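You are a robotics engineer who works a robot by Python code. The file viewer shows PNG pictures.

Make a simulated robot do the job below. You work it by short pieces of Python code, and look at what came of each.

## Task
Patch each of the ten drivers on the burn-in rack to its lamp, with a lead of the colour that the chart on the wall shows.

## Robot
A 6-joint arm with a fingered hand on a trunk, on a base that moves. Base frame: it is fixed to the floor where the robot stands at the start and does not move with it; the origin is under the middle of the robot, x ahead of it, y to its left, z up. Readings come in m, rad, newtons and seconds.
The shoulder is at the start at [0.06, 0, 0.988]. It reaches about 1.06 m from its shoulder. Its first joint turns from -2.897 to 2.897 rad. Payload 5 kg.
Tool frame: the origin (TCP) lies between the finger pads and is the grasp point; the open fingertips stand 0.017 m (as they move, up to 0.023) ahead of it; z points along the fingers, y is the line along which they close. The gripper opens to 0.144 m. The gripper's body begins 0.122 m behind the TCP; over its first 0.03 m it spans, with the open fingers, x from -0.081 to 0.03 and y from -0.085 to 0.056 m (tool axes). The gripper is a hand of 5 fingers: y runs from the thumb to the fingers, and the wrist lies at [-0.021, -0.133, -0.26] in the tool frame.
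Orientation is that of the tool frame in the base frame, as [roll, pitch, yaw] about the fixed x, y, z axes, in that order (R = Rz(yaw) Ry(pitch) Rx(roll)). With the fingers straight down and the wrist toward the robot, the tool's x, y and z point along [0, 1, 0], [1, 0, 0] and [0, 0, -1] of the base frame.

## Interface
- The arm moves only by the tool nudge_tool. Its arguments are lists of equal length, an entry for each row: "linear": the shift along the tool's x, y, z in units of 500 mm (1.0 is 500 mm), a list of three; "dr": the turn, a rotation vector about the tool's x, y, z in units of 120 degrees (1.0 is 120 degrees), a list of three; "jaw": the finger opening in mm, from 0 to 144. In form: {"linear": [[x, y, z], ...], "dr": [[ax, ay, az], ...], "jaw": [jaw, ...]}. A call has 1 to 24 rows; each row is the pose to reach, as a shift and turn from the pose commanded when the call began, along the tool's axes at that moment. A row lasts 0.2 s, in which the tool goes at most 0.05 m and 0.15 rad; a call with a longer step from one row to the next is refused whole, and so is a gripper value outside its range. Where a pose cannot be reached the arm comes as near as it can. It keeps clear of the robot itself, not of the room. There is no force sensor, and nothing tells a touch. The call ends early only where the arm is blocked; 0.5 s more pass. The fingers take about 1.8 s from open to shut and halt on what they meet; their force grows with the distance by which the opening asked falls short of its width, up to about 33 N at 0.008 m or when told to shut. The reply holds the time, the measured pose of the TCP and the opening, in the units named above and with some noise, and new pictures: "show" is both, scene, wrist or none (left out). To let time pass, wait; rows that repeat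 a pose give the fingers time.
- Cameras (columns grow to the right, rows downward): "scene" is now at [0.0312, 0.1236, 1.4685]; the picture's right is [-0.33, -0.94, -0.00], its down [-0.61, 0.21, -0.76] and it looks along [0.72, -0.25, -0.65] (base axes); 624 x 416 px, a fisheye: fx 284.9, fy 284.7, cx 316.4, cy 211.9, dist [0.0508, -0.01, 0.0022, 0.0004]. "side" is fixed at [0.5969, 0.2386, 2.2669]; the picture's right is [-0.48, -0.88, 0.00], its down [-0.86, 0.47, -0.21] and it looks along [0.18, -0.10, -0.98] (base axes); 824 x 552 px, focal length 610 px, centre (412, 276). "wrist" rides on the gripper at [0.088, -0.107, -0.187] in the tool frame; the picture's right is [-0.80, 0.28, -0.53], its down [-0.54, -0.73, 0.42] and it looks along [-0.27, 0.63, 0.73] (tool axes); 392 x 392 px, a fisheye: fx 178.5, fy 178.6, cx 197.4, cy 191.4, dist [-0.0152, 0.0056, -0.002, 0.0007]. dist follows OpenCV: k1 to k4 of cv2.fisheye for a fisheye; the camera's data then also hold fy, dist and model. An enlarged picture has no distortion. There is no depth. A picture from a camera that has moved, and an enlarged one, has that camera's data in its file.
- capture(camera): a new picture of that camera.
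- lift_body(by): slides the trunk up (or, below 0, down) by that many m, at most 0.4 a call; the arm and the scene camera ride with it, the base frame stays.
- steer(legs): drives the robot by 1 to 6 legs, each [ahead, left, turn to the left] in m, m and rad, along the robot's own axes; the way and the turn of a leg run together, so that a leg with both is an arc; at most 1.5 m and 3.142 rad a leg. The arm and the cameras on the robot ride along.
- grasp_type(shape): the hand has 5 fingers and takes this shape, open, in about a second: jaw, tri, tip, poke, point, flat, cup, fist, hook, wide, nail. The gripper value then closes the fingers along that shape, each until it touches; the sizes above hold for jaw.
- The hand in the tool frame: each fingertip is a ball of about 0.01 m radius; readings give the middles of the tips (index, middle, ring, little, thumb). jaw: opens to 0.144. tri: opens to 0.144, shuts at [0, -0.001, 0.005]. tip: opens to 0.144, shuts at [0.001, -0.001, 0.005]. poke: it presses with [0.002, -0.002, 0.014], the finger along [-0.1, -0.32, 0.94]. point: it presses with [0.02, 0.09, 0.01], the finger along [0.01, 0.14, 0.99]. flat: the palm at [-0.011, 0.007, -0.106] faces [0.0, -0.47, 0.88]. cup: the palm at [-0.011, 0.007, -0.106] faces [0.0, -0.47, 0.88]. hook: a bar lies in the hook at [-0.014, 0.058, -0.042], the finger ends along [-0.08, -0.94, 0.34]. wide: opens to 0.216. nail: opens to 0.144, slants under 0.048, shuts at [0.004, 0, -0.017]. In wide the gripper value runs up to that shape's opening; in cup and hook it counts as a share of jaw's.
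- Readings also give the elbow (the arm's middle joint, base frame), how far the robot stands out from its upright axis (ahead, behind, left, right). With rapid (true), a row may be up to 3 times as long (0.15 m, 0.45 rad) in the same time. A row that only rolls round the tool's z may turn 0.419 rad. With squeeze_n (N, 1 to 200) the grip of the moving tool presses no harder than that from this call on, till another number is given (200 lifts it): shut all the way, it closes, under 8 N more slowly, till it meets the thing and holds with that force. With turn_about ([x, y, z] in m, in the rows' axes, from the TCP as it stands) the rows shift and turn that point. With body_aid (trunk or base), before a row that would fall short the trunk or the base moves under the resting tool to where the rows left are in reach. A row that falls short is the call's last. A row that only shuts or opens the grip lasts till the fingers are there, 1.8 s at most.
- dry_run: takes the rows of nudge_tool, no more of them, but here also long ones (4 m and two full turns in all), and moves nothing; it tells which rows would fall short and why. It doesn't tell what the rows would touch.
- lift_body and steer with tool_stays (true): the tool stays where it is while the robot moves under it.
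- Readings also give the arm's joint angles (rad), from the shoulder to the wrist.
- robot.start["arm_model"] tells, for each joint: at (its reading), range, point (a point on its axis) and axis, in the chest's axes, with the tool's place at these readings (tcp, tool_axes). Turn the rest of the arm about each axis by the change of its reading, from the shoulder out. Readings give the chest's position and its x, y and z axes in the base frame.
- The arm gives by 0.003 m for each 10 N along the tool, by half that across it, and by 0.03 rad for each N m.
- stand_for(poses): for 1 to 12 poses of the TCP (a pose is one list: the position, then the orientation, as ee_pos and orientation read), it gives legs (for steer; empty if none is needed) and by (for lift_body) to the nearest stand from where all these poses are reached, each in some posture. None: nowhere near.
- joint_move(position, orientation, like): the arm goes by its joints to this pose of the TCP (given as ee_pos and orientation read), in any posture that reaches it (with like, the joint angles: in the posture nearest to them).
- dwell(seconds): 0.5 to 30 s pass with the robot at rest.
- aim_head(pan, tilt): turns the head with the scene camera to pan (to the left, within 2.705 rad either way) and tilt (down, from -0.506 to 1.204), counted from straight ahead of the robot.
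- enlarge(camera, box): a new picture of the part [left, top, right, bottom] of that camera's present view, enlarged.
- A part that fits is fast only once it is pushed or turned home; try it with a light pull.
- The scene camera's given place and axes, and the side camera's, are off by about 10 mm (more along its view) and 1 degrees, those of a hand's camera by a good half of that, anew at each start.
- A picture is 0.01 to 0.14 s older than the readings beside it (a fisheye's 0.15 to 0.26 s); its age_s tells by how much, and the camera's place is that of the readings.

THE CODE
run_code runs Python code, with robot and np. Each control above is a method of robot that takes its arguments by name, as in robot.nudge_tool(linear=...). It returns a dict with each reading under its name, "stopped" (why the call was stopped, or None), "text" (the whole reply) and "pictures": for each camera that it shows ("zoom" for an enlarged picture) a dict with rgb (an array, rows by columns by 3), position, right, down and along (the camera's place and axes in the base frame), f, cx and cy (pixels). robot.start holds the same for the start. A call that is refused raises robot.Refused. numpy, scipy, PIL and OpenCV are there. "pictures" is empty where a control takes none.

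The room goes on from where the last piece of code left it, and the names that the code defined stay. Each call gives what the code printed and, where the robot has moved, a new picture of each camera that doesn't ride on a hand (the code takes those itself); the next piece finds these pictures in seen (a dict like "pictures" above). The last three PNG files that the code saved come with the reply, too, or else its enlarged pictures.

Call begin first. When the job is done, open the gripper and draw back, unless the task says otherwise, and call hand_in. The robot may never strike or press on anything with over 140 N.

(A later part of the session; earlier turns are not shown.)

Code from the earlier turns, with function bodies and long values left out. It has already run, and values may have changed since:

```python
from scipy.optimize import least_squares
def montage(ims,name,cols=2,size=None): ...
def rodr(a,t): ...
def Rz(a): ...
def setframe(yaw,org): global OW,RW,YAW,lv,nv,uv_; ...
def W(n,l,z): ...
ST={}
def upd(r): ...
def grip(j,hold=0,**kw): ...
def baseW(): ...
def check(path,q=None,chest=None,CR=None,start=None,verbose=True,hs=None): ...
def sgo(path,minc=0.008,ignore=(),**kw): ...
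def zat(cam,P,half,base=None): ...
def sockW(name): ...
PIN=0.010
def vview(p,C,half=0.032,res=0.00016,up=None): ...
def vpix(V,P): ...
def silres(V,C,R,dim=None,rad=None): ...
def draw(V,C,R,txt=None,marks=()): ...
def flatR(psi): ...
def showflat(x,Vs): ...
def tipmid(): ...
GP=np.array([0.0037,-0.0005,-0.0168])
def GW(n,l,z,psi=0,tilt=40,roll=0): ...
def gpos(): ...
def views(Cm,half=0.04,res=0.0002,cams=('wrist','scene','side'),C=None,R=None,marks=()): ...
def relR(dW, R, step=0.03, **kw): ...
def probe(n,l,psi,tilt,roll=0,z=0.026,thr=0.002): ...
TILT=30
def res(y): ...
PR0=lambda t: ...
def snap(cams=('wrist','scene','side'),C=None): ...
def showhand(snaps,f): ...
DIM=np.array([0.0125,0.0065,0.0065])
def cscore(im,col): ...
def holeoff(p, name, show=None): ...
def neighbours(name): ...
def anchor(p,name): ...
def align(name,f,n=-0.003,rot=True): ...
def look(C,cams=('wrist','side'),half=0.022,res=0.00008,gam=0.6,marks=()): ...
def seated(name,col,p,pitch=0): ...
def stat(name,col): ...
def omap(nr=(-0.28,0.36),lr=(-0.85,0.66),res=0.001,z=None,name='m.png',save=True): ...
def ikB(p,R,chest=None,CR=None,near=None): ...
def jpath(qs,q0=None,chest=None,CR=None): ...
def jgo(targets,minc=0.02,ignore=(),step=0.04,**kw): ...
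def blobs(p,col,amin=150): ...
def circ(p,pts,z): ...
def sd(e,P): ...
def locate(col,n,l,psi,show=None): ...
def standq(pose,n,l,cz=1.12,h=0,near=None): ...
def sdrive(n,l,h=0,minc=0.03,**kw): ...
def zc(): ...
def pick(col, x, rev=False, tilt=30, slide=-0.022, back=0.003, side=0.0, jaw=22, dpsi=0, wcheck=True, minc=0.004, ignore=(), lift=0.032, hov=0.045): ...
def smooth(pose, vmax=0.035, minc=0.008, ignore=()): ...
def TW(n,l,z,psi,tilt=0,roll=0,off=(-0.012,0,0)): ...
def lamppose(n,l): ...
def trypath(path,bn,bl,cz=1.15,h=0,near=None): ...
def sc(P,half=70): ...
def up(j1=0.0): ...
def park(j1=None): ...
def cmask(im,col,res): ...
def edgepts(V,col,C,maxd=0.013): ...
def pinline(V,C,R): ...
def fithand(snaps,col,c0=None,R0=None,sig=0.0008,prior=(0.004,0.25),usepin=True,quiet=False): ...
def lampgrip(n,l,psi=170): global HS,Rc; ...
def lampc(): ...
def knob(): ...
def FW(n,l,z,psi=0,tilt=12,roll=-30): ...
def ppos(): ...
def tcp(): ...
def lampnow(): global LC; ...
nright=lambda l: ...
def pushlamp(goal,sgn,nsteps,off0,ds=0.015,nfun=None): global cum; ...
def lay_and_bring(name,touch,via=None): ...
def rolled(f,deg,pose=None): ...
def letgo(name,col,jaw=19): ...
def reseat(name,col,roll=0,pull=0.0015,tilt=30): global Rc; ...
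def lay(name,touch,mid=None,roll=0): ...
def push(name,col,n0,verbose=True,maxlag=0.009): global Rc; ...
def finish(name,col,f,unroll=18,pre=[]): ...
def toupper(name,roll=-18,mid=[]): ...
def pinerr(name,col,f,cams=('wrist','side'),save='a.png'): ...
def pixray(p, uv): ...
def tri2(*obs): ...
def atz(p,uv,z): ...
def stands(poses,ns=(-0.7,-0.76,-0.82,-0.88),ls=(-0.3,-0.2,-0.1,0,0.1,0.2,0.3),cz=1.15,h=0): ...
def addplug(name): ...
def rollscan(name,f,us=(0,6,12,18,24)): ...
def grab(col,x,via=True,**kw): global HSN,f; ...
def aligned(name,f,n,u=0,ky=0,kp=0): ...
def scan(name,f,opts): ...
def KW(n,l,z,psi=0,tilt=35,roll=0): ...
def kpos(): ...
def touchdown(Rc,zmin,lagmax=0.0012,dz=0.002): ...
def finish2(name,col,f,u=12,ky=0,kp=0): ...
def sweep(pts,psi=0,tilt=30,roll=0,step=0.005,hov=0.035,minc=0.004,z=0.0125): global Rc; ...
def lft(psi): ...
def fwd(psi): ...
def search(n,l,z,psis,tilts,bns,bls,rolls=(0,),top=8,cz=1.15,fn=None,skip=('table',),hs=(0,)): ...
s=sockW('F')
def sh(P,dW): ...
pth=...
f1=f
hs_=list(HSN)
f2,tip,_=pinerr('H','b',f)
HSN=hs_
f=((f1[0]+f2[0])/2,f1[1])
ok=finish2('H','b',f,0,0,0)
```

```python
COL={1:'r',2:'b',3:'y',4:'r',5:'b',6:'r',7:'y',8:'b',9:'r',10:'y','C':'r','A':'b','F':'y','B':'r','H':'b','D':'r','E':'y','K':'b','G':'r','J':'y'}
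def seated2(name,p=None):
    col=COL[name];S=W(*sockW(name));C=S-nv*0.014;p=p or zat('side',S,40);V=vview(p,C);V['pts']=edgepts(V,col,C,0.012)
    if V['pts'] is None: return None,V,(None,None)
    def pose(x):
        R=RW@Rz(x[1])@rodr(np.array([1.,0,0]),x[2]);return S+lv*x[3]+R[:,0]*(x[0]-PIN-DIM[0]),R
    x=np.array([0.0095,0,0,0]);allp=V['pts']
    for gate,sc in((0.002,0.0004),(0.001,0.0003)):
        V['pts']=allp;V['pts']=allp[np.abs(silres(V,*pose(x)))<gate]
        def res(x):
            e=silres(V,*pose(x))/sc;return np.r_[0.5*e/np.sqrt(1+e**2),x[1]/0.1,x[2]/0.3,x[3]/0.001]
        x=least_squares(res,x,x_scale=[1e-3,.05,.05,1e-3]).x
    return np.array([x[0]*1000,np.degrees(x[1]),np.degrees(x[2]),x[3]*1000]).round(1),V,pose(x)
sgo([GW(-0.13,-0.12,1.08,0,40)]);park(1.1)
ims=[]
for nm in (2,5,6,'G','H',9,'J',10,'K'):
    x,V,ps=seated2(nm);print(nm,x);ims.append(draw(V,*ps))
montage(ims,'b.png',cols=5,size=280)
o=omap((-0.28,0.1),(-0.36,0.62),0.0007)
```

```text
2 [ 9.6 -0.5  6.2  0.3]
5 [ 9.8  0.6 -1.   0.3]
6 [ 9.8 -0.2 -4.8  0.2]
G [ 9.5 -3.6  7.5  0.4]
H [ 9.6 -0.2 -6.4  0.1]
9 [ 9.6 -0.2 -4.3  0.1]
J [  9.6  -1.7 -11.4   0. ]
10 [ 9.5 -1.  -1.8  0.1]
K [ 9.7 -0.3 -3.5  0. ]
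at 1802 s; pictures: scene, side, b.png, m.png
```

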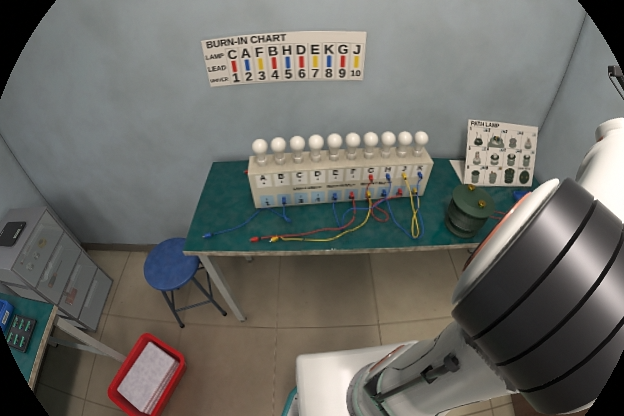

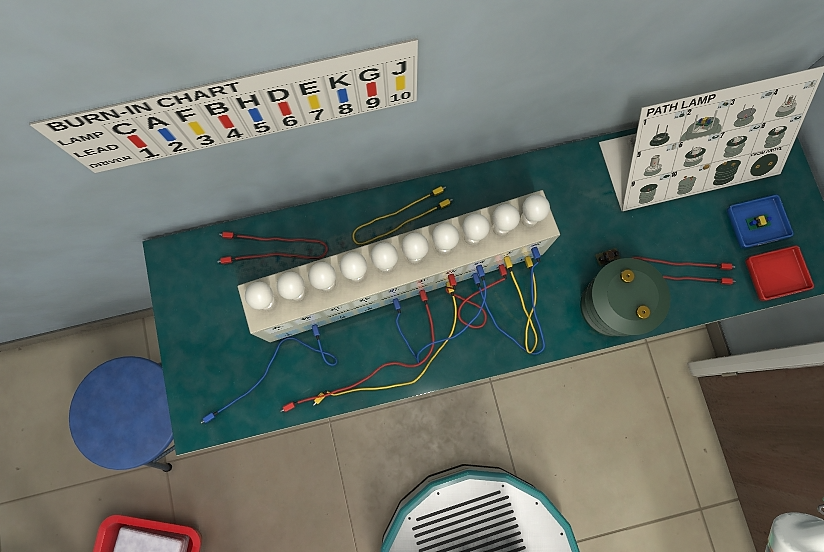

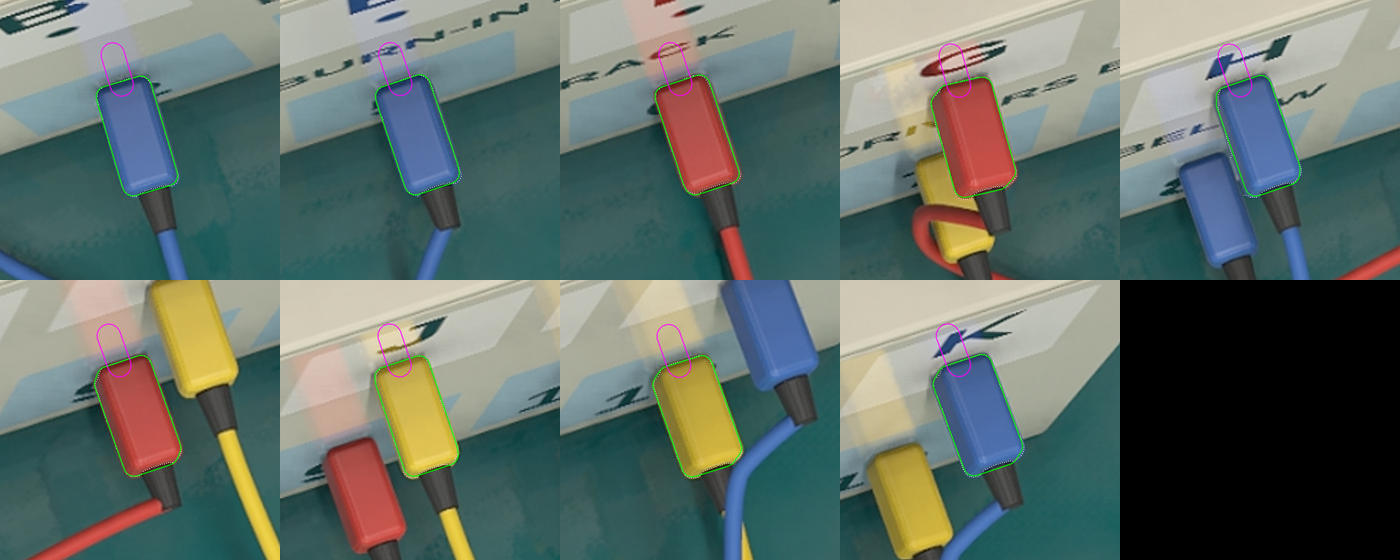

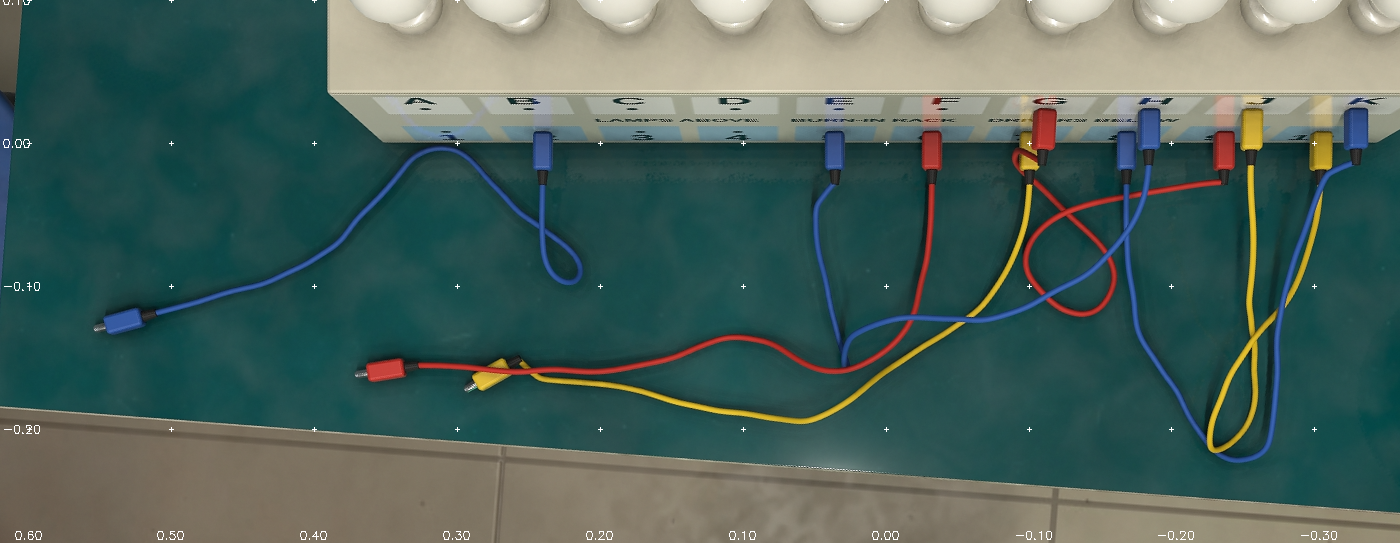

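```python
ya=locate('r',0.228,0.40,84);yb=locate('r',0.288,0.38,64);print(ya,yb)
for y in (ya,yb):
    r=search(y[0],y[1],0.811,[y[3]-30,y[3]-15,y[3]],[0,10,20,28],[-0.6,-0.66],[0.45,0.6],top=6)
```

```text
[ 0.2275  0.4004  0.806  82.0417  0.2175] [ 0.288   0.3801  0.806  67.1275  0.2119]
(np.float64(52.041699897408506), 0, 0, -0.6, 0.45, 0, 'rack', (0.032, 'h22'), np.float64(0.54))
(np.float64(52.041699897408506), 0, 0, -0.6, 0.6, 0, 'rack', (0.032, 'h22'), np.float64(0.42))
(np.float64(52.041699897408506), 0, 0, -0.66, 0.45, 0, 'rack', (0.032, 'h22'), np.float64(0.28))
(np.float64(52.041699897408506), 0, 0, -0.66, 0.6, 0, 'rack', (0.032, 'h22'), np.float64(0.14))
(np.float64(67.0416998974085), 0, 0, -0.6, 0.45, 0, 'rack', (0.014, 'wrist'), np.float64(0.33))
(np.float64(52.041699897408506), 10, 0, -0.66, 0.45, 0, 'rack', (0.007, 'wrist'), np.float64(0.35))
(np.float64(37.12750328589544), 20, 0, -0.6, 0.45, 0, 'wall', (-0.002, 'h2'), np.float64(0.39))
(np.float64(37.12750328589544), 20, 0, -0.66, 0.45, 0, 'wall', (-0.002, 'h2'), np.float64(0.29))
(np.float64(37.12750328589544), 20, 0, -0.6, 0.6, 0, 'wall', (-0.002, 'h2'), np.float64(0.29))
(np.float64(37.12750328589544), 10, 0, -0.6, 0.45, 0, 'wall', (-0.008, 'h2'), np.float64(0.39))
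(np.float64(37.12750328589544), 28, 0, -0.66, 0.45, 0, 'rack', (-0.009, 'wrist'), np.float64(0.31))
(np.float64(37.12750328589544), 10, 0, -0.6, 0.6, 0, 'wall', (-0.008, 'h2'), np.float64(0.24))
at 1802 s; pictures: 2268_zoom.png, 2270_zoom.png
```

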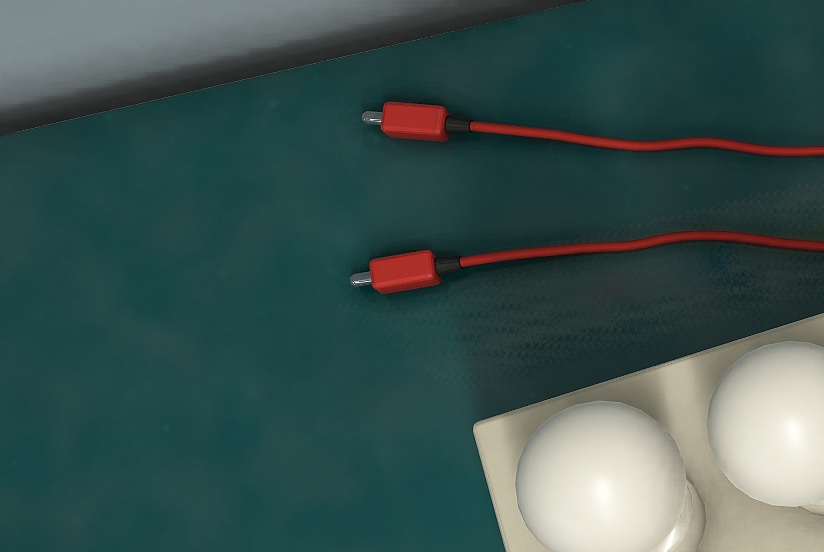

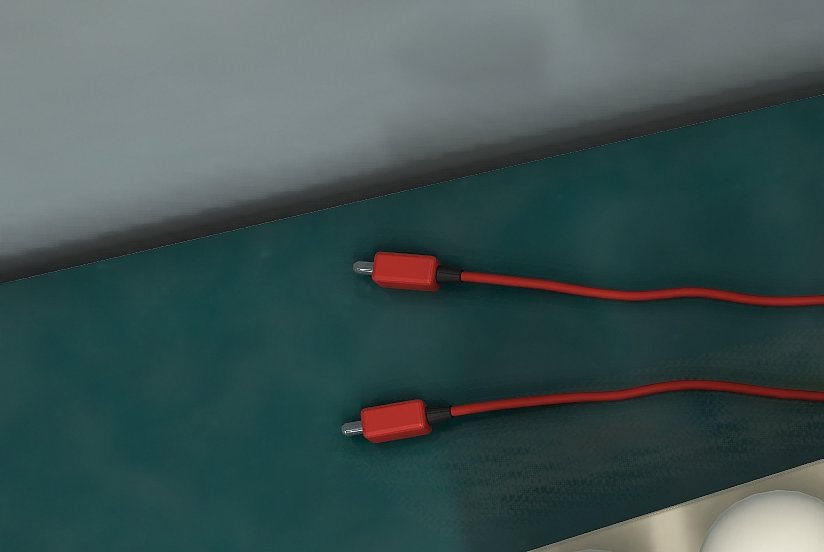

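```python
up(0);sdrive(-0.78,0.42);sdrive(-0.62,0.45);print(baseW())
jgo([GW(0.12,0.52,1.1,20,42)])
P=[GW(0.2,0.5,0.97,40,15),GW(ya[0],ya[1]+0.02,0.9,56,2)]
check(P+[GW(ya[0],ya[1],0.811,56,0)]);sgo(P,step=0.02)
ims=pick('r',ya,tilt=0,slide=0,back=0.0,jaw=27,dpsi=56-ya[3],wcheck=False,minc=0.008)
ims+=look(ST['p']+ST['R']@GP,cams=('wrist',),half=0.04,res=0.0002)
montage(ims,'a.png',cols=1)
```

```text
[-0.6216  0.453  -0.566 ]
ik True jump 0.19 lim [2.56 1.   0.61 0.29 2.13 1.2 ] j6 -0.53 {'table': (-0.0, 'h0'), 'rack': (0.031, 'wrist'), 'wall': (0.038, 'h2')}
land 0.013 down 0.0122 xy err [ 0.4 -0.3] rot [-0.007  0.003  0.004]
gap 0.0124 0.0075
at 1825 s; pictures: scene, side, a.png
```

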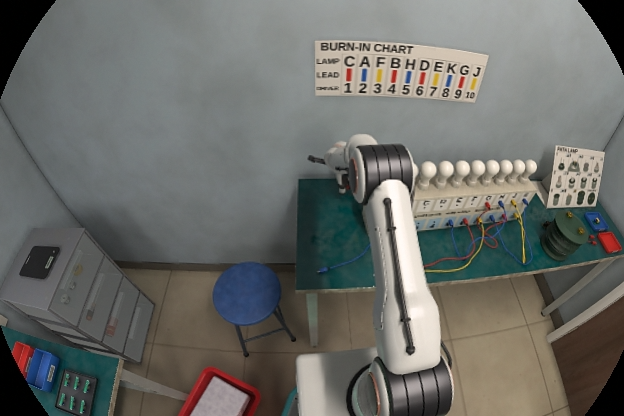

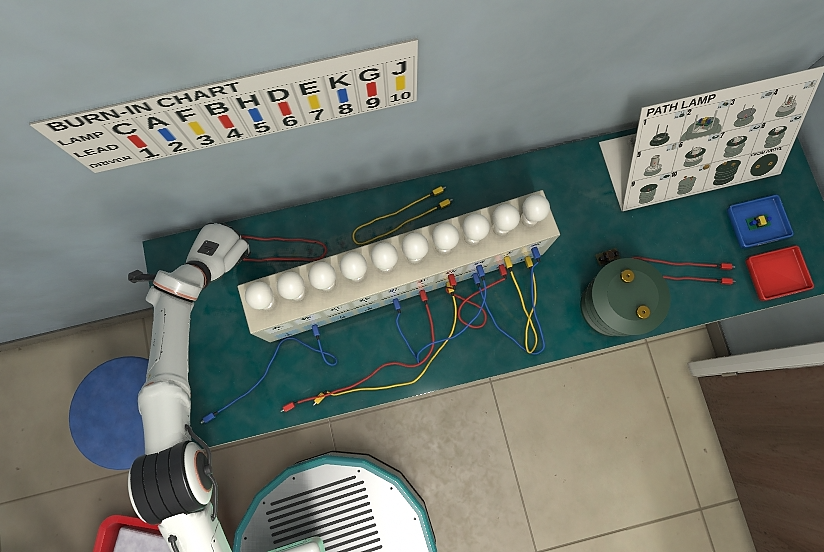

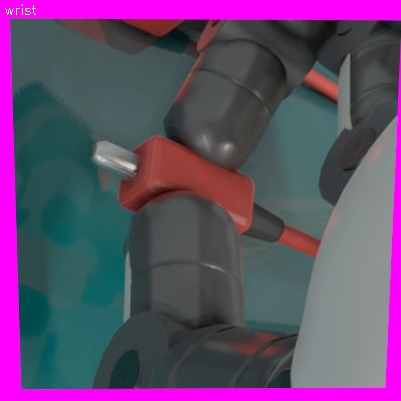

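```python
sgo([GW(0.21,0.47,0.845,45,2),GW(0.185,0.535,0.835,20,3),GW(0.185,0.535,0.8135,20,3)],step=0.012,ignore=('table',))
grip(26,squeeze_n=8,hold=1)
sgo([GW(0.185,0.535,0.86,20,3),GW(0.1,0.55,0.95,20,20),GW(-0.02,0.56,1.0,15,35)],step=0.025,ignore=('table',))
show=[];x=locate('r',0.185,0.535,25,show);print(x)
o=omap((0.0,0.36),(0.1,0.62),0.0006)
```

```text
[ 0.1918  0.5452  0.806  67.521   0.2176]
at 1833 s; pictures: scene, side, m.png
```

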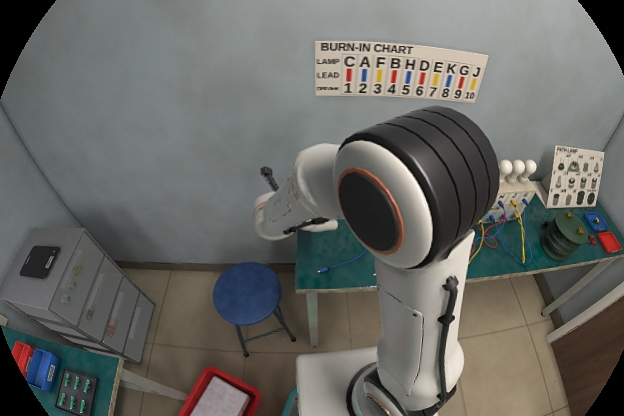

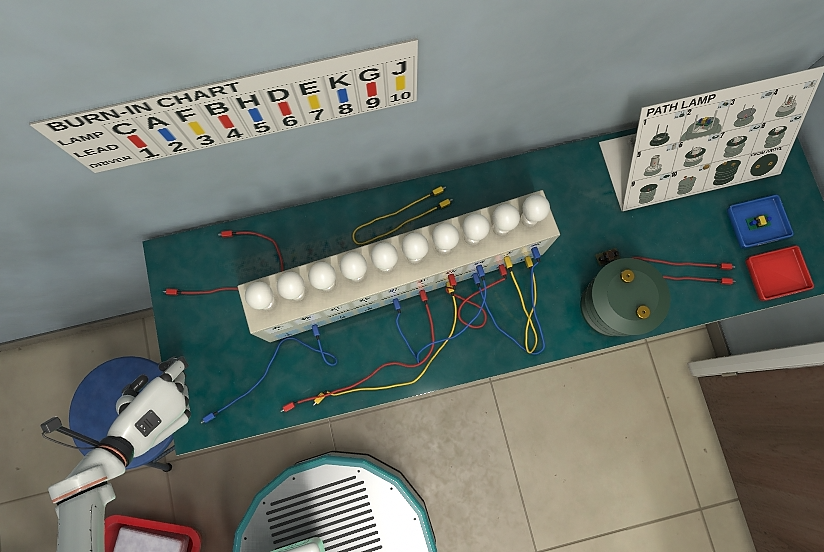

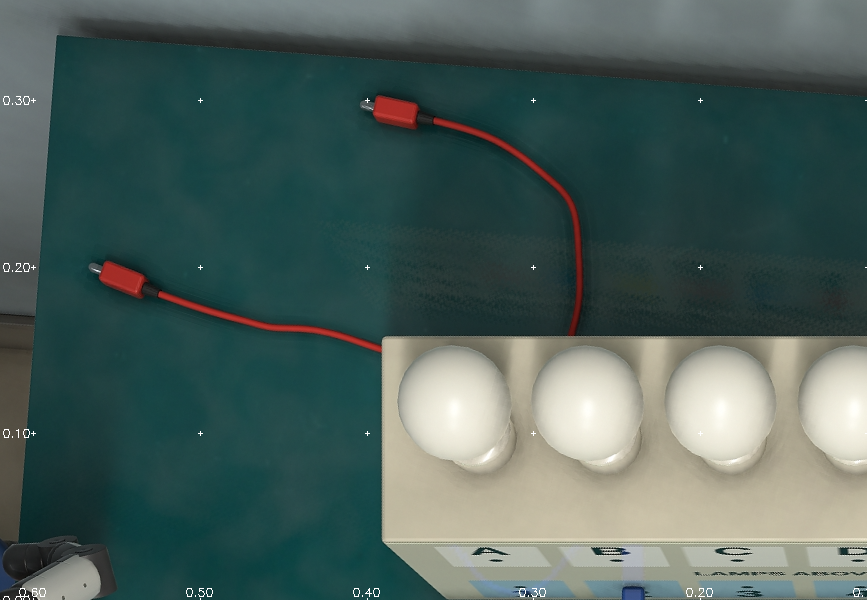

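```python
c=x[:2]-0.004*fwd(x[3])
r=search(c[0],c[1],0.811,[x[3]-5,x[3]],[30],[baseW()[0]],[baseW()[1]],top=4)
h=c-0.035*fwd(x[3]);r2=search(h[0],h[1],0.845,[x[3]-3],[30],[baseW()[0]],[baseW()[1]],top=4)
if r2 and r2[0][8][0]>0.008:
    sgo([GW(0.1,0.55,1.0,40,35),GW(x[0]-0.01,x[1]-0.02,0.93,x[3]-3,31)])
    ims=pick('r',x,tilt=30,slide=0,back=0.0045,dpsi=-3)
    sn=snap(('wrist',));f=fithand(sn,'r');HSN=list(sn);ims+=showhand(sn,f)
    montage(ims,'a.png',cols=3)
```

```text
(np.float64(67.52095529501554), 30, 0, np.float64(-0.6216463444732346), np.float64(0.4529765903710189), 0, 'rack', (0.052, 'h22'), np.float64(0.27))
(np.float64(62.52095529501554), 30, 0, np.float64(-0.6216463444732346), np.float64(0.4529765903710189), 0, 'rack', (0.059, 'h22'), np.float64(0.26))
(np.float64(64.52095529501554), 30, 0, np.float64(-0.6216463444732346), np.float64(0.4529765903710189), 0, 'rack', (0.024, 'h22'), np.float64(0.26))
ik True jump 0.72 lim [2.34 1.38 0.31 0.82 1.93 1.26] j6 -0.13 {}
Traceback (most recent call last):
  File "code185", line 5, in <module>
    sgo([GW(0.1,0.55,1.0,40,35),GW(x[0]-0.01,x[1]-0.02,0.93,x[3]-3,31)])
    ~~~^^^^^^^^^^^^^^^^^^^^^^^^^^^^^^^^^^^^^^^^^^^^^^^^^^^^^^^^^^^^^^^^^
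  File "code13", line 48, in sgo
    check(path);raise RuntimeError('unsafe path %s'%bad)
                ^^^^^^^^^^^^^^^^^^^^^^^^^^^^^^^^^^^^^^^^
RuntimeError: unsafe path {}
at 1833 s; pictures: none, as the robot has not moved
```

```python
sgo([GW(0.12,0.55,0.93,15,25)])
jgo([GW(x[0]-0.01,x[1]-0.02,0.88,x[3]-3,30)],ignore=('table',))
print(ST['q'])
ims=pick('r',x,tilt=30,slide=0,back=0.0045,dpsi=-3)
sn=snap(('wrist',));f=fithand(sn,'r');HSN=list(sn);ims+=showhand(sn,f)
montage(ims,'a.png',cols=3)
```

```text
[-0.017  0.771  0.     1.703 -0.553 -0.195  1.318]
wrist-side diff mm [ 0.9 -1.1] 0.8 res 0.1
land 0.013 down 0.012 xy err [-0.4 -1. ] rot [ 0.002 -0.001 -0.007]
gap 0.0115 0.0079
in hand(1 views): ctr(a,left,up) [ 5.5  2.9 -1.4] roll,pitchdown,yawleft [-4.5  2.4  6.1] offs [] pins [(-0.1, 3.9)]
at 1851 s; pictures: scene, side, a.png
```

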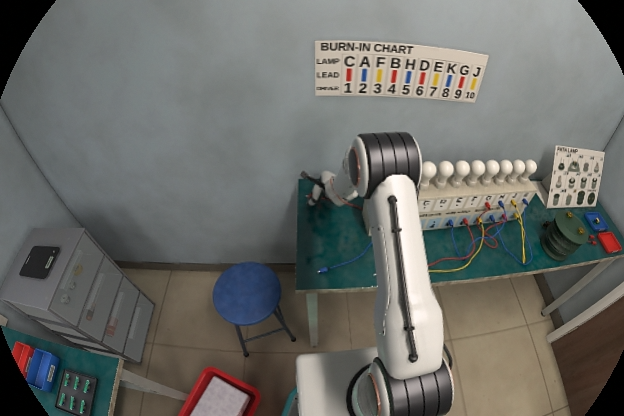

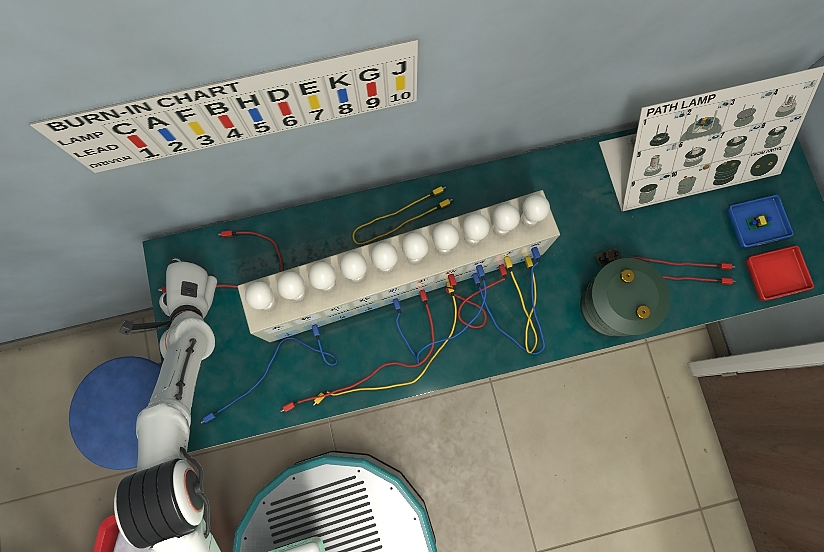

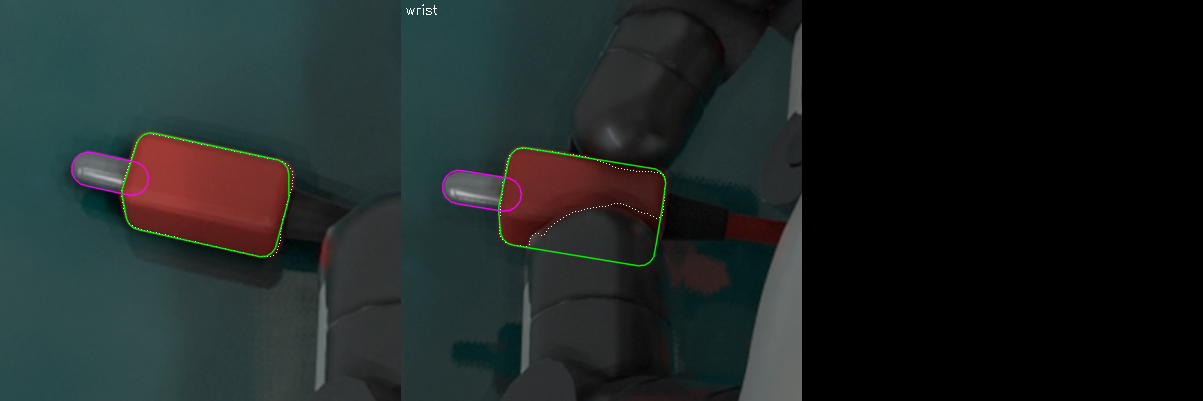

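```python
jgo([GW(0.19,0.53,0.93,25,33)],step=0.02,ignore=('table',))
sgo([GW(0.2,0.5,1.05,8,45),GW(0.23,0.47,1.2,0,54),GW(0.24,0.46,1.3,0,58)],step=0.018)
smooth(GW(0.23,0.47,1.41,0,60));upd(robot.dwell(seconds=1.5))
smooth(GW(0.1,0.5,1.41,0,60));print(ST['gap'])
```

```text
0.0071
at 1872 s; pictures: scene, side
```

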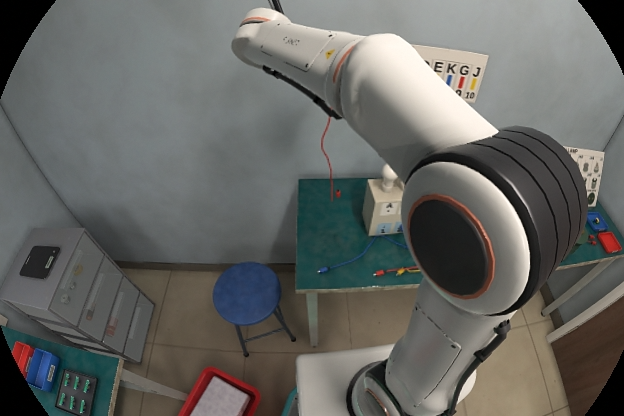

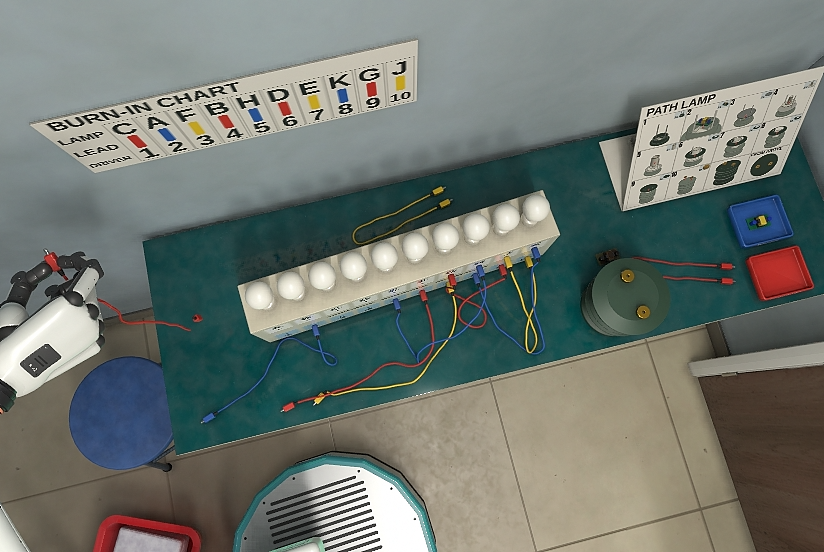

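```python
sdrive(-0.76,0.42);sdrive(-0.76,0.35);upd(robot.dwell(seconds=4));print(gpos())
smooth(GW(0.0,0.555,1.39,0,60));upd(robot.dwell(seconds=6))
lay(4,(-0.045,0.555),roll=-16,mid=[GW(-0.005,0.455,1.28,0,58),GW(-0.07,0.27,1.16,0,50)])
grip(0,hold=1,squeeze_n=33)
f,tip,_=pinerr(4,'r',f)
scan(4,f,[(0,0,0),(6,0,0),(12,0,0)])
```

```text
[-0.0403  0.4022  1.4105]
in hand(2 views): ctr(a,left,up) [ 4.9 -0.1 -2.4] roll,pitchdown,yawleft [ 4.3 -0.5  6.1] offs [ 0.  -0.1] pins [(0.6, 5.9), (0.1, 8.4)]
anchored tip rel. hole (n,l,z) mm [-8.6  2.4  0.3] axis yaw/pitch-up deg [ 6.1 -0.8]
(0, 0, 0) {'rack': (0.005, 'h5'), 'bulbs': (0.015, 'h25')}
(6, 0, 0) {'rack': (0.005, 'h5'), 'bulbs': (0.015, 'h25'), 'p5': (0.018, 'h1')}
(12, 0, 0) {'rack': (0.005, 'h5'), 'bulbs': (0.015, 'h25'), 'p5': (0.013, 'h1')}
at 1911 s; pictures: scene, side, a.png
```

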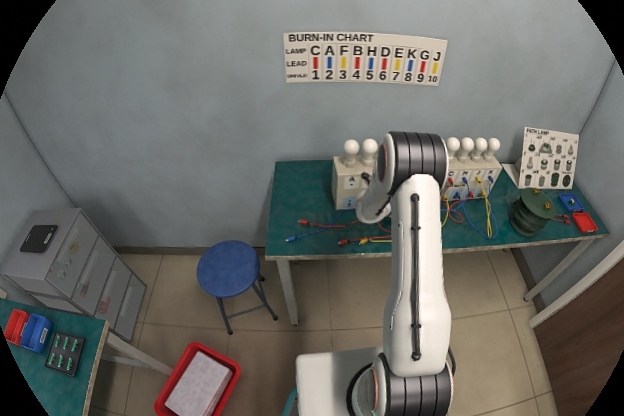

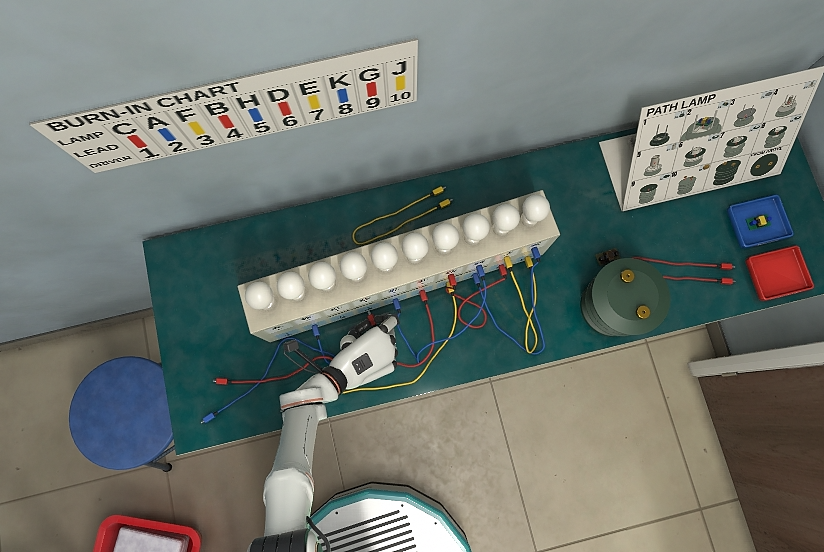

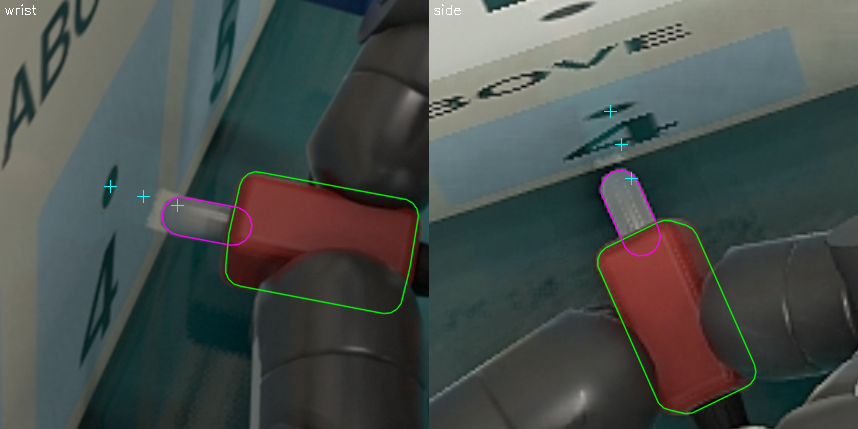

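```python
ok=finish2(4,'r',f,8,0,0);print(ok)
if ok:
    sgo([GW(-0.12,0.11,1.05,0,38)]);park(1.1)
    o=omap((-0.26,0.1),(-0.36,0.62),0.0007)
```

```text
4 cmd/lag/depth/yaw: 4.0/0.8/3.3/-1 6.5/1.6/4.3/-0 9.0/2.8/5.2/-0 11.5/4.1/6.1/1 14.0/3.2/9.9/-1 15.8/4.7/10.0/-2 17.6/6.5/9.7/-3 19.4/6.6/9.8/2 11.8/-0.6/9.8/2 
4 after release [ 9.7  2.  -3.4  0. ]
True
at 1933 s; pictures: scene, side, b.png, m.png
```

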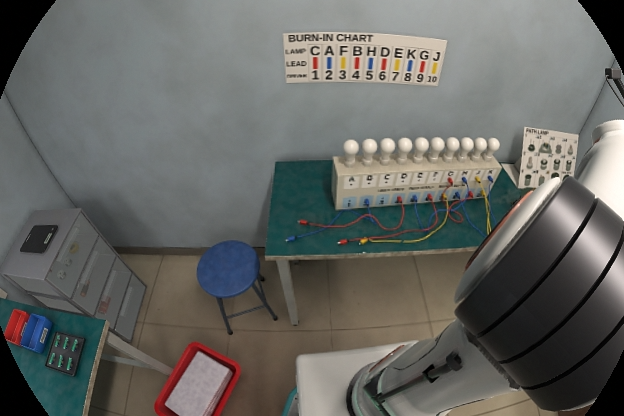

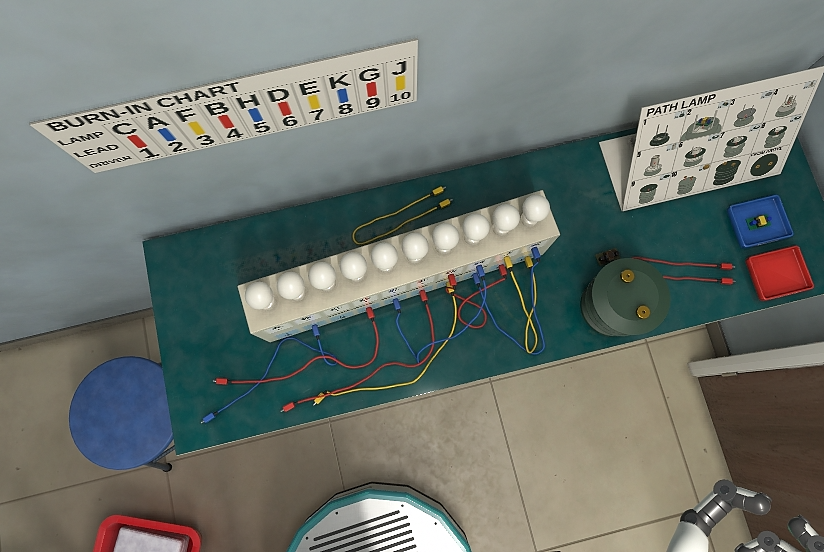

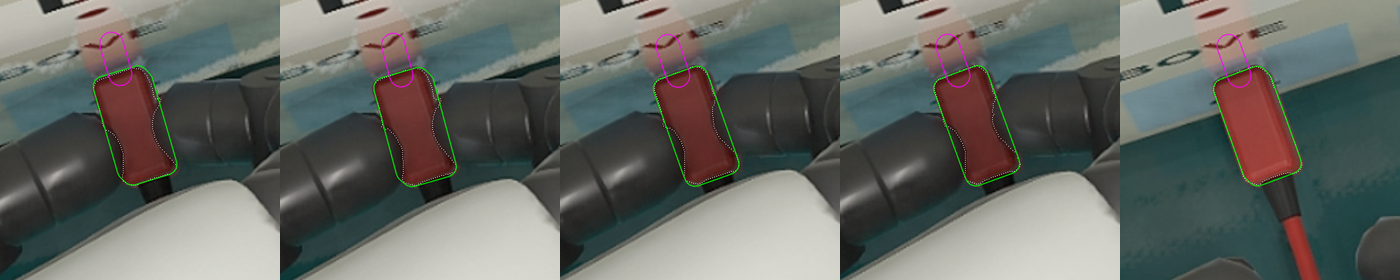

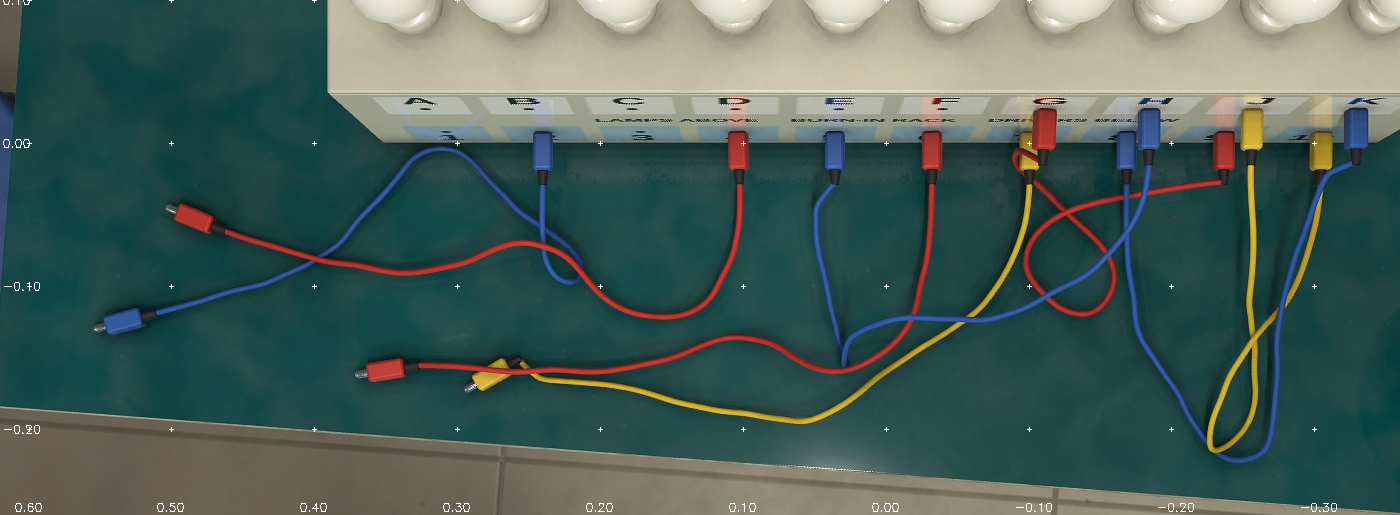

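```python
x=locate('r',-0.158,0.35,96);print(x)
up(0.2);sdrive(-0.81,0.2)
grab('r',x,tilt=26)
```

```text
[-0.1588  0.3497  0.806  98.1205  0.2923]
wrist-side diff mm [1.9 1.1] 0.8 res 0.16
land 0.0128 down 0.0111 xy err [ 1.1 -0.6] rot [-0.    -0.002 -0.005]
gap 0.0129 0.0073
in hand(2 views): ctr(a,left,up) [ 3.9  0.7 -1.2] roll,pitchdown,yawleft [-4.7 -5.8  5.3] offs [-0.8 -0.5] pins [(0.0, 4.4), (0.4, 5.9)]
at 1957 s; pictures: scene, side, a.png
```

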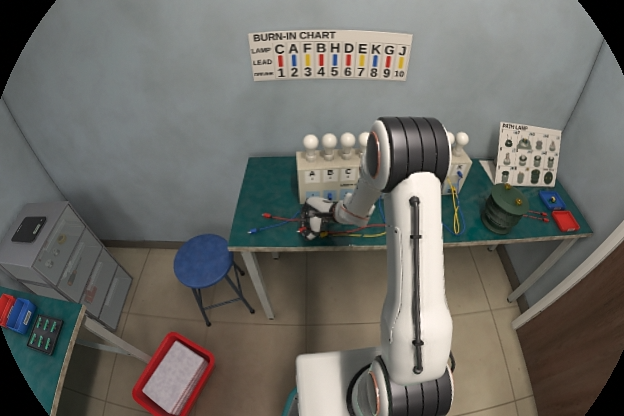

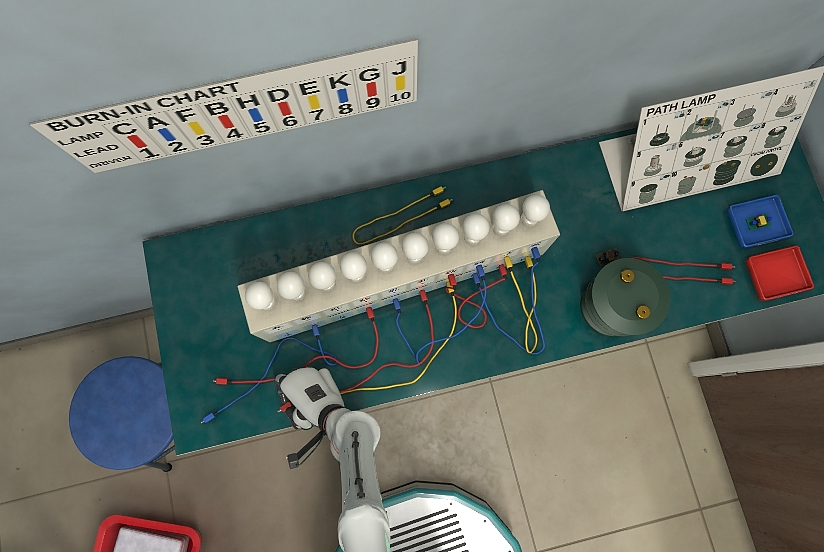

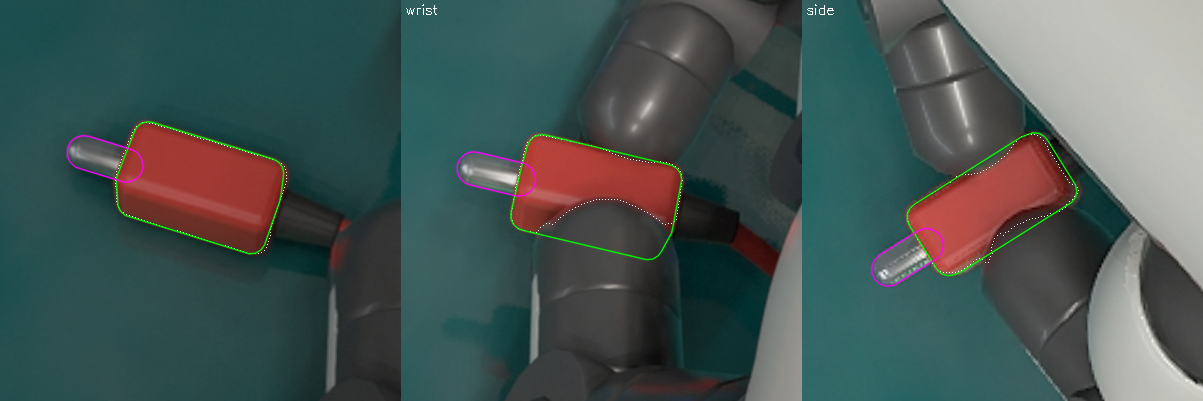

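```python
def measure_at(name,col,tilt=30,roll=-17):
    global f
    s=sockW(name)
    sgo([GW(-0.07,s[1],s[2]+0.015,0,tilt,roll/2),GW(-0.038,s[1],s[2]+0.003,0,tilt,roll)],step=0.015,minc=0.004)
    grip(0,hold=1,squeeze_n=33)
    f,tip,_=pinerr(name,col,f)
sgo([GW(-0.165,0.33,0.9,96,30)],step=0.015)
jgo([GW(-0.17,0.26,1.02,50,45),GW(-0.13,0.23,1.0,5,36)],step=0.02)
measure_at('B','r',tilt=27)
scan('D',f,[(8,0,0),(14,0,0),(14,0,2)])
```

```text
in hand(2 views): ctr(a,left,up) [ 4.4 -0.8 -2.6] roll,pitchdown,yawleft [-3.8 -3.2  4.3] offs [ 0. -0.] pins [(0.2, 5.2), (0.0, 5.4)]
anchored tip rel. hole (n,l,z) mm [-10.2   1.8  -0.6] axis yaw/pitch-up deg [ 4.5 -1. ]
(8, 0, 0) {'rack': (0.005, 'h5')}
(14, 0, 0) {'rack': (0.005, 'h5')}
(14, 0, 2) {'rack': (0.005, 'h5')}
at 1971 s; pictures: scene, side, a.png
```

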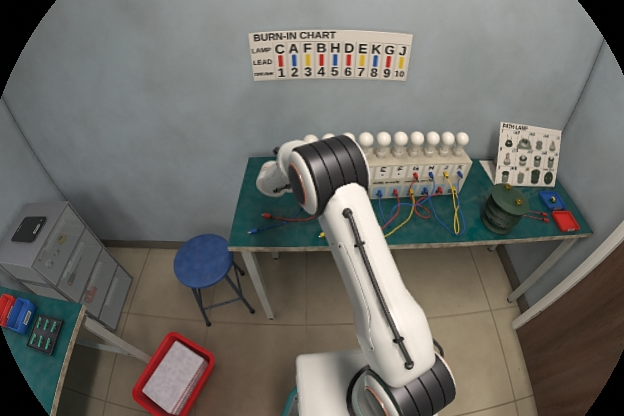

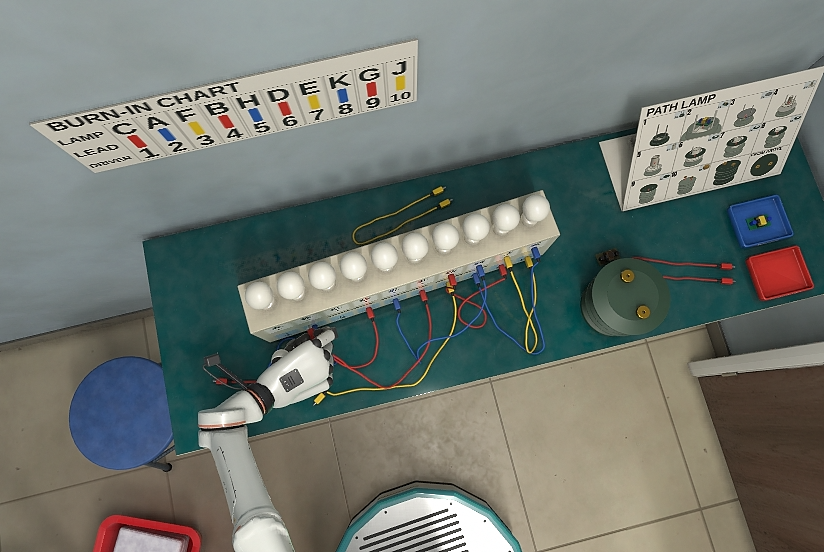

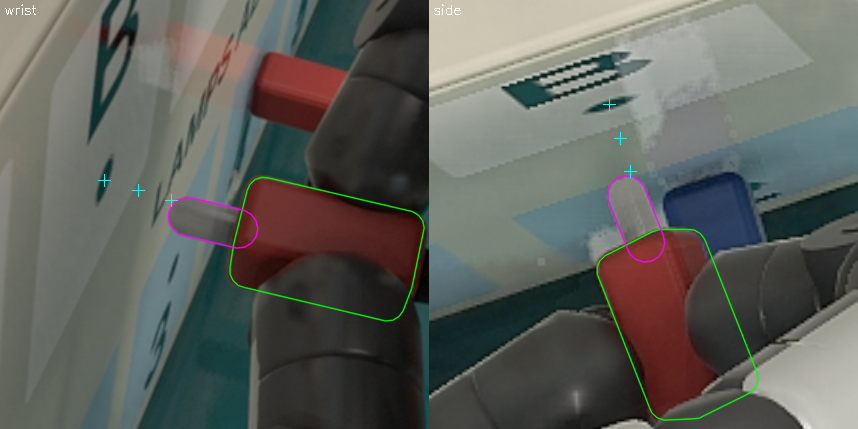

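```python
def peek(name,col,f):
    S=W(*sockW(name));C=ST['p']+ST['R']@f[0];R=ST['R']@f[1];ims=[]
    for s in snap(('wrist','side'),C=(C+S)/2):
        pic=s['pic']
        if s['cam']!='side': pic,info=anchor(pic,name);print('anchored',bool(info))
        V=vview(pic,(C+S)/2,0.03,0.00014);ims.append(draw(V,C,R,s['cam'],marks=[S,S-nv*0.005,S-nv*0.01]))
    montage(ims,'a.png',cols=2)
pth=[aligned('C',f,-0.03,5),aligned('D',f,-0.025,11),aligned('D',f,-0.008,11)]
sgo(pth,step=0.012,minc=0.003)
peek('D','r',f)
```

```text
anchored False
at 1975 s; pictures: scene, side, a.png
```

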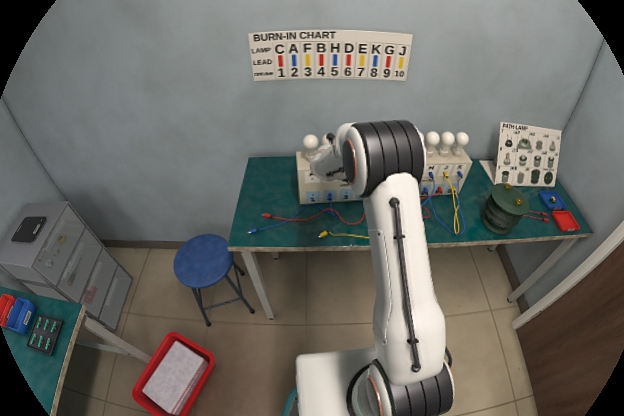

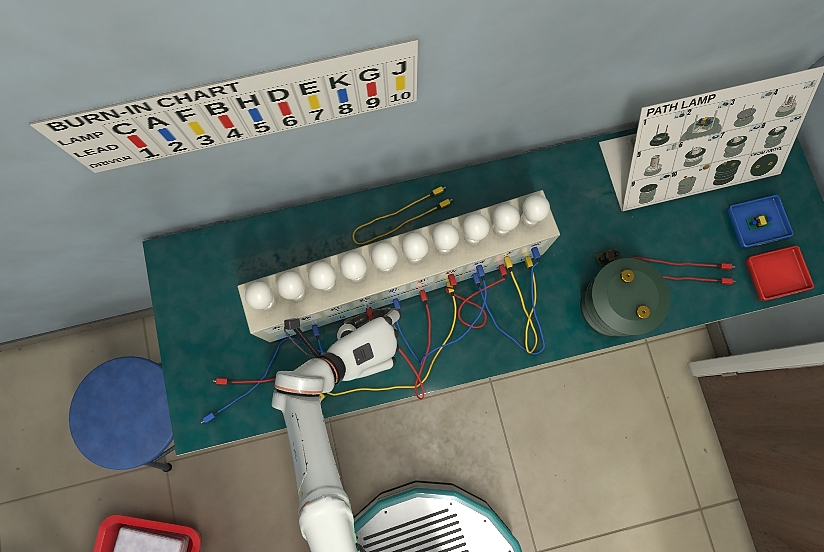

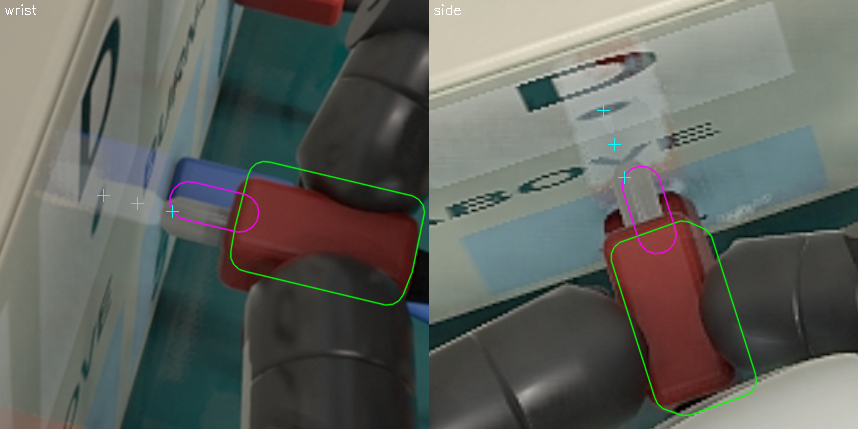

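```python
relR([0.0045,0.0008,0],ST['R'].copy())
ok,ims=push('D','r',-0.003);print(ok)
if ok: ims.append(letgo('D','r'));addplug('D');print(seated2('D')[0])
montage(ims[-5:],'b.png',cols=5,size=280)
```

```text
D cmd/lag/depth/yaw: 4.0/0.8/2.6/-0 6.5/1.3/4.4/-0 9.0/3.3/5.2/1 11.5/2.2/7.8/1 14.0/2.7/9.9/0 15.8/4.3/10.0/0 17.6/6.1/10.0/0 19.4/6.2/10.1/-0 12.2/-0.2/10.0/-1 
True
D after release [  9.6   0.  -12.2  -0.5]
[ 9.9  0.  -0.1  0.2]
at 1986 s; pictures: scene, side, b.png
```

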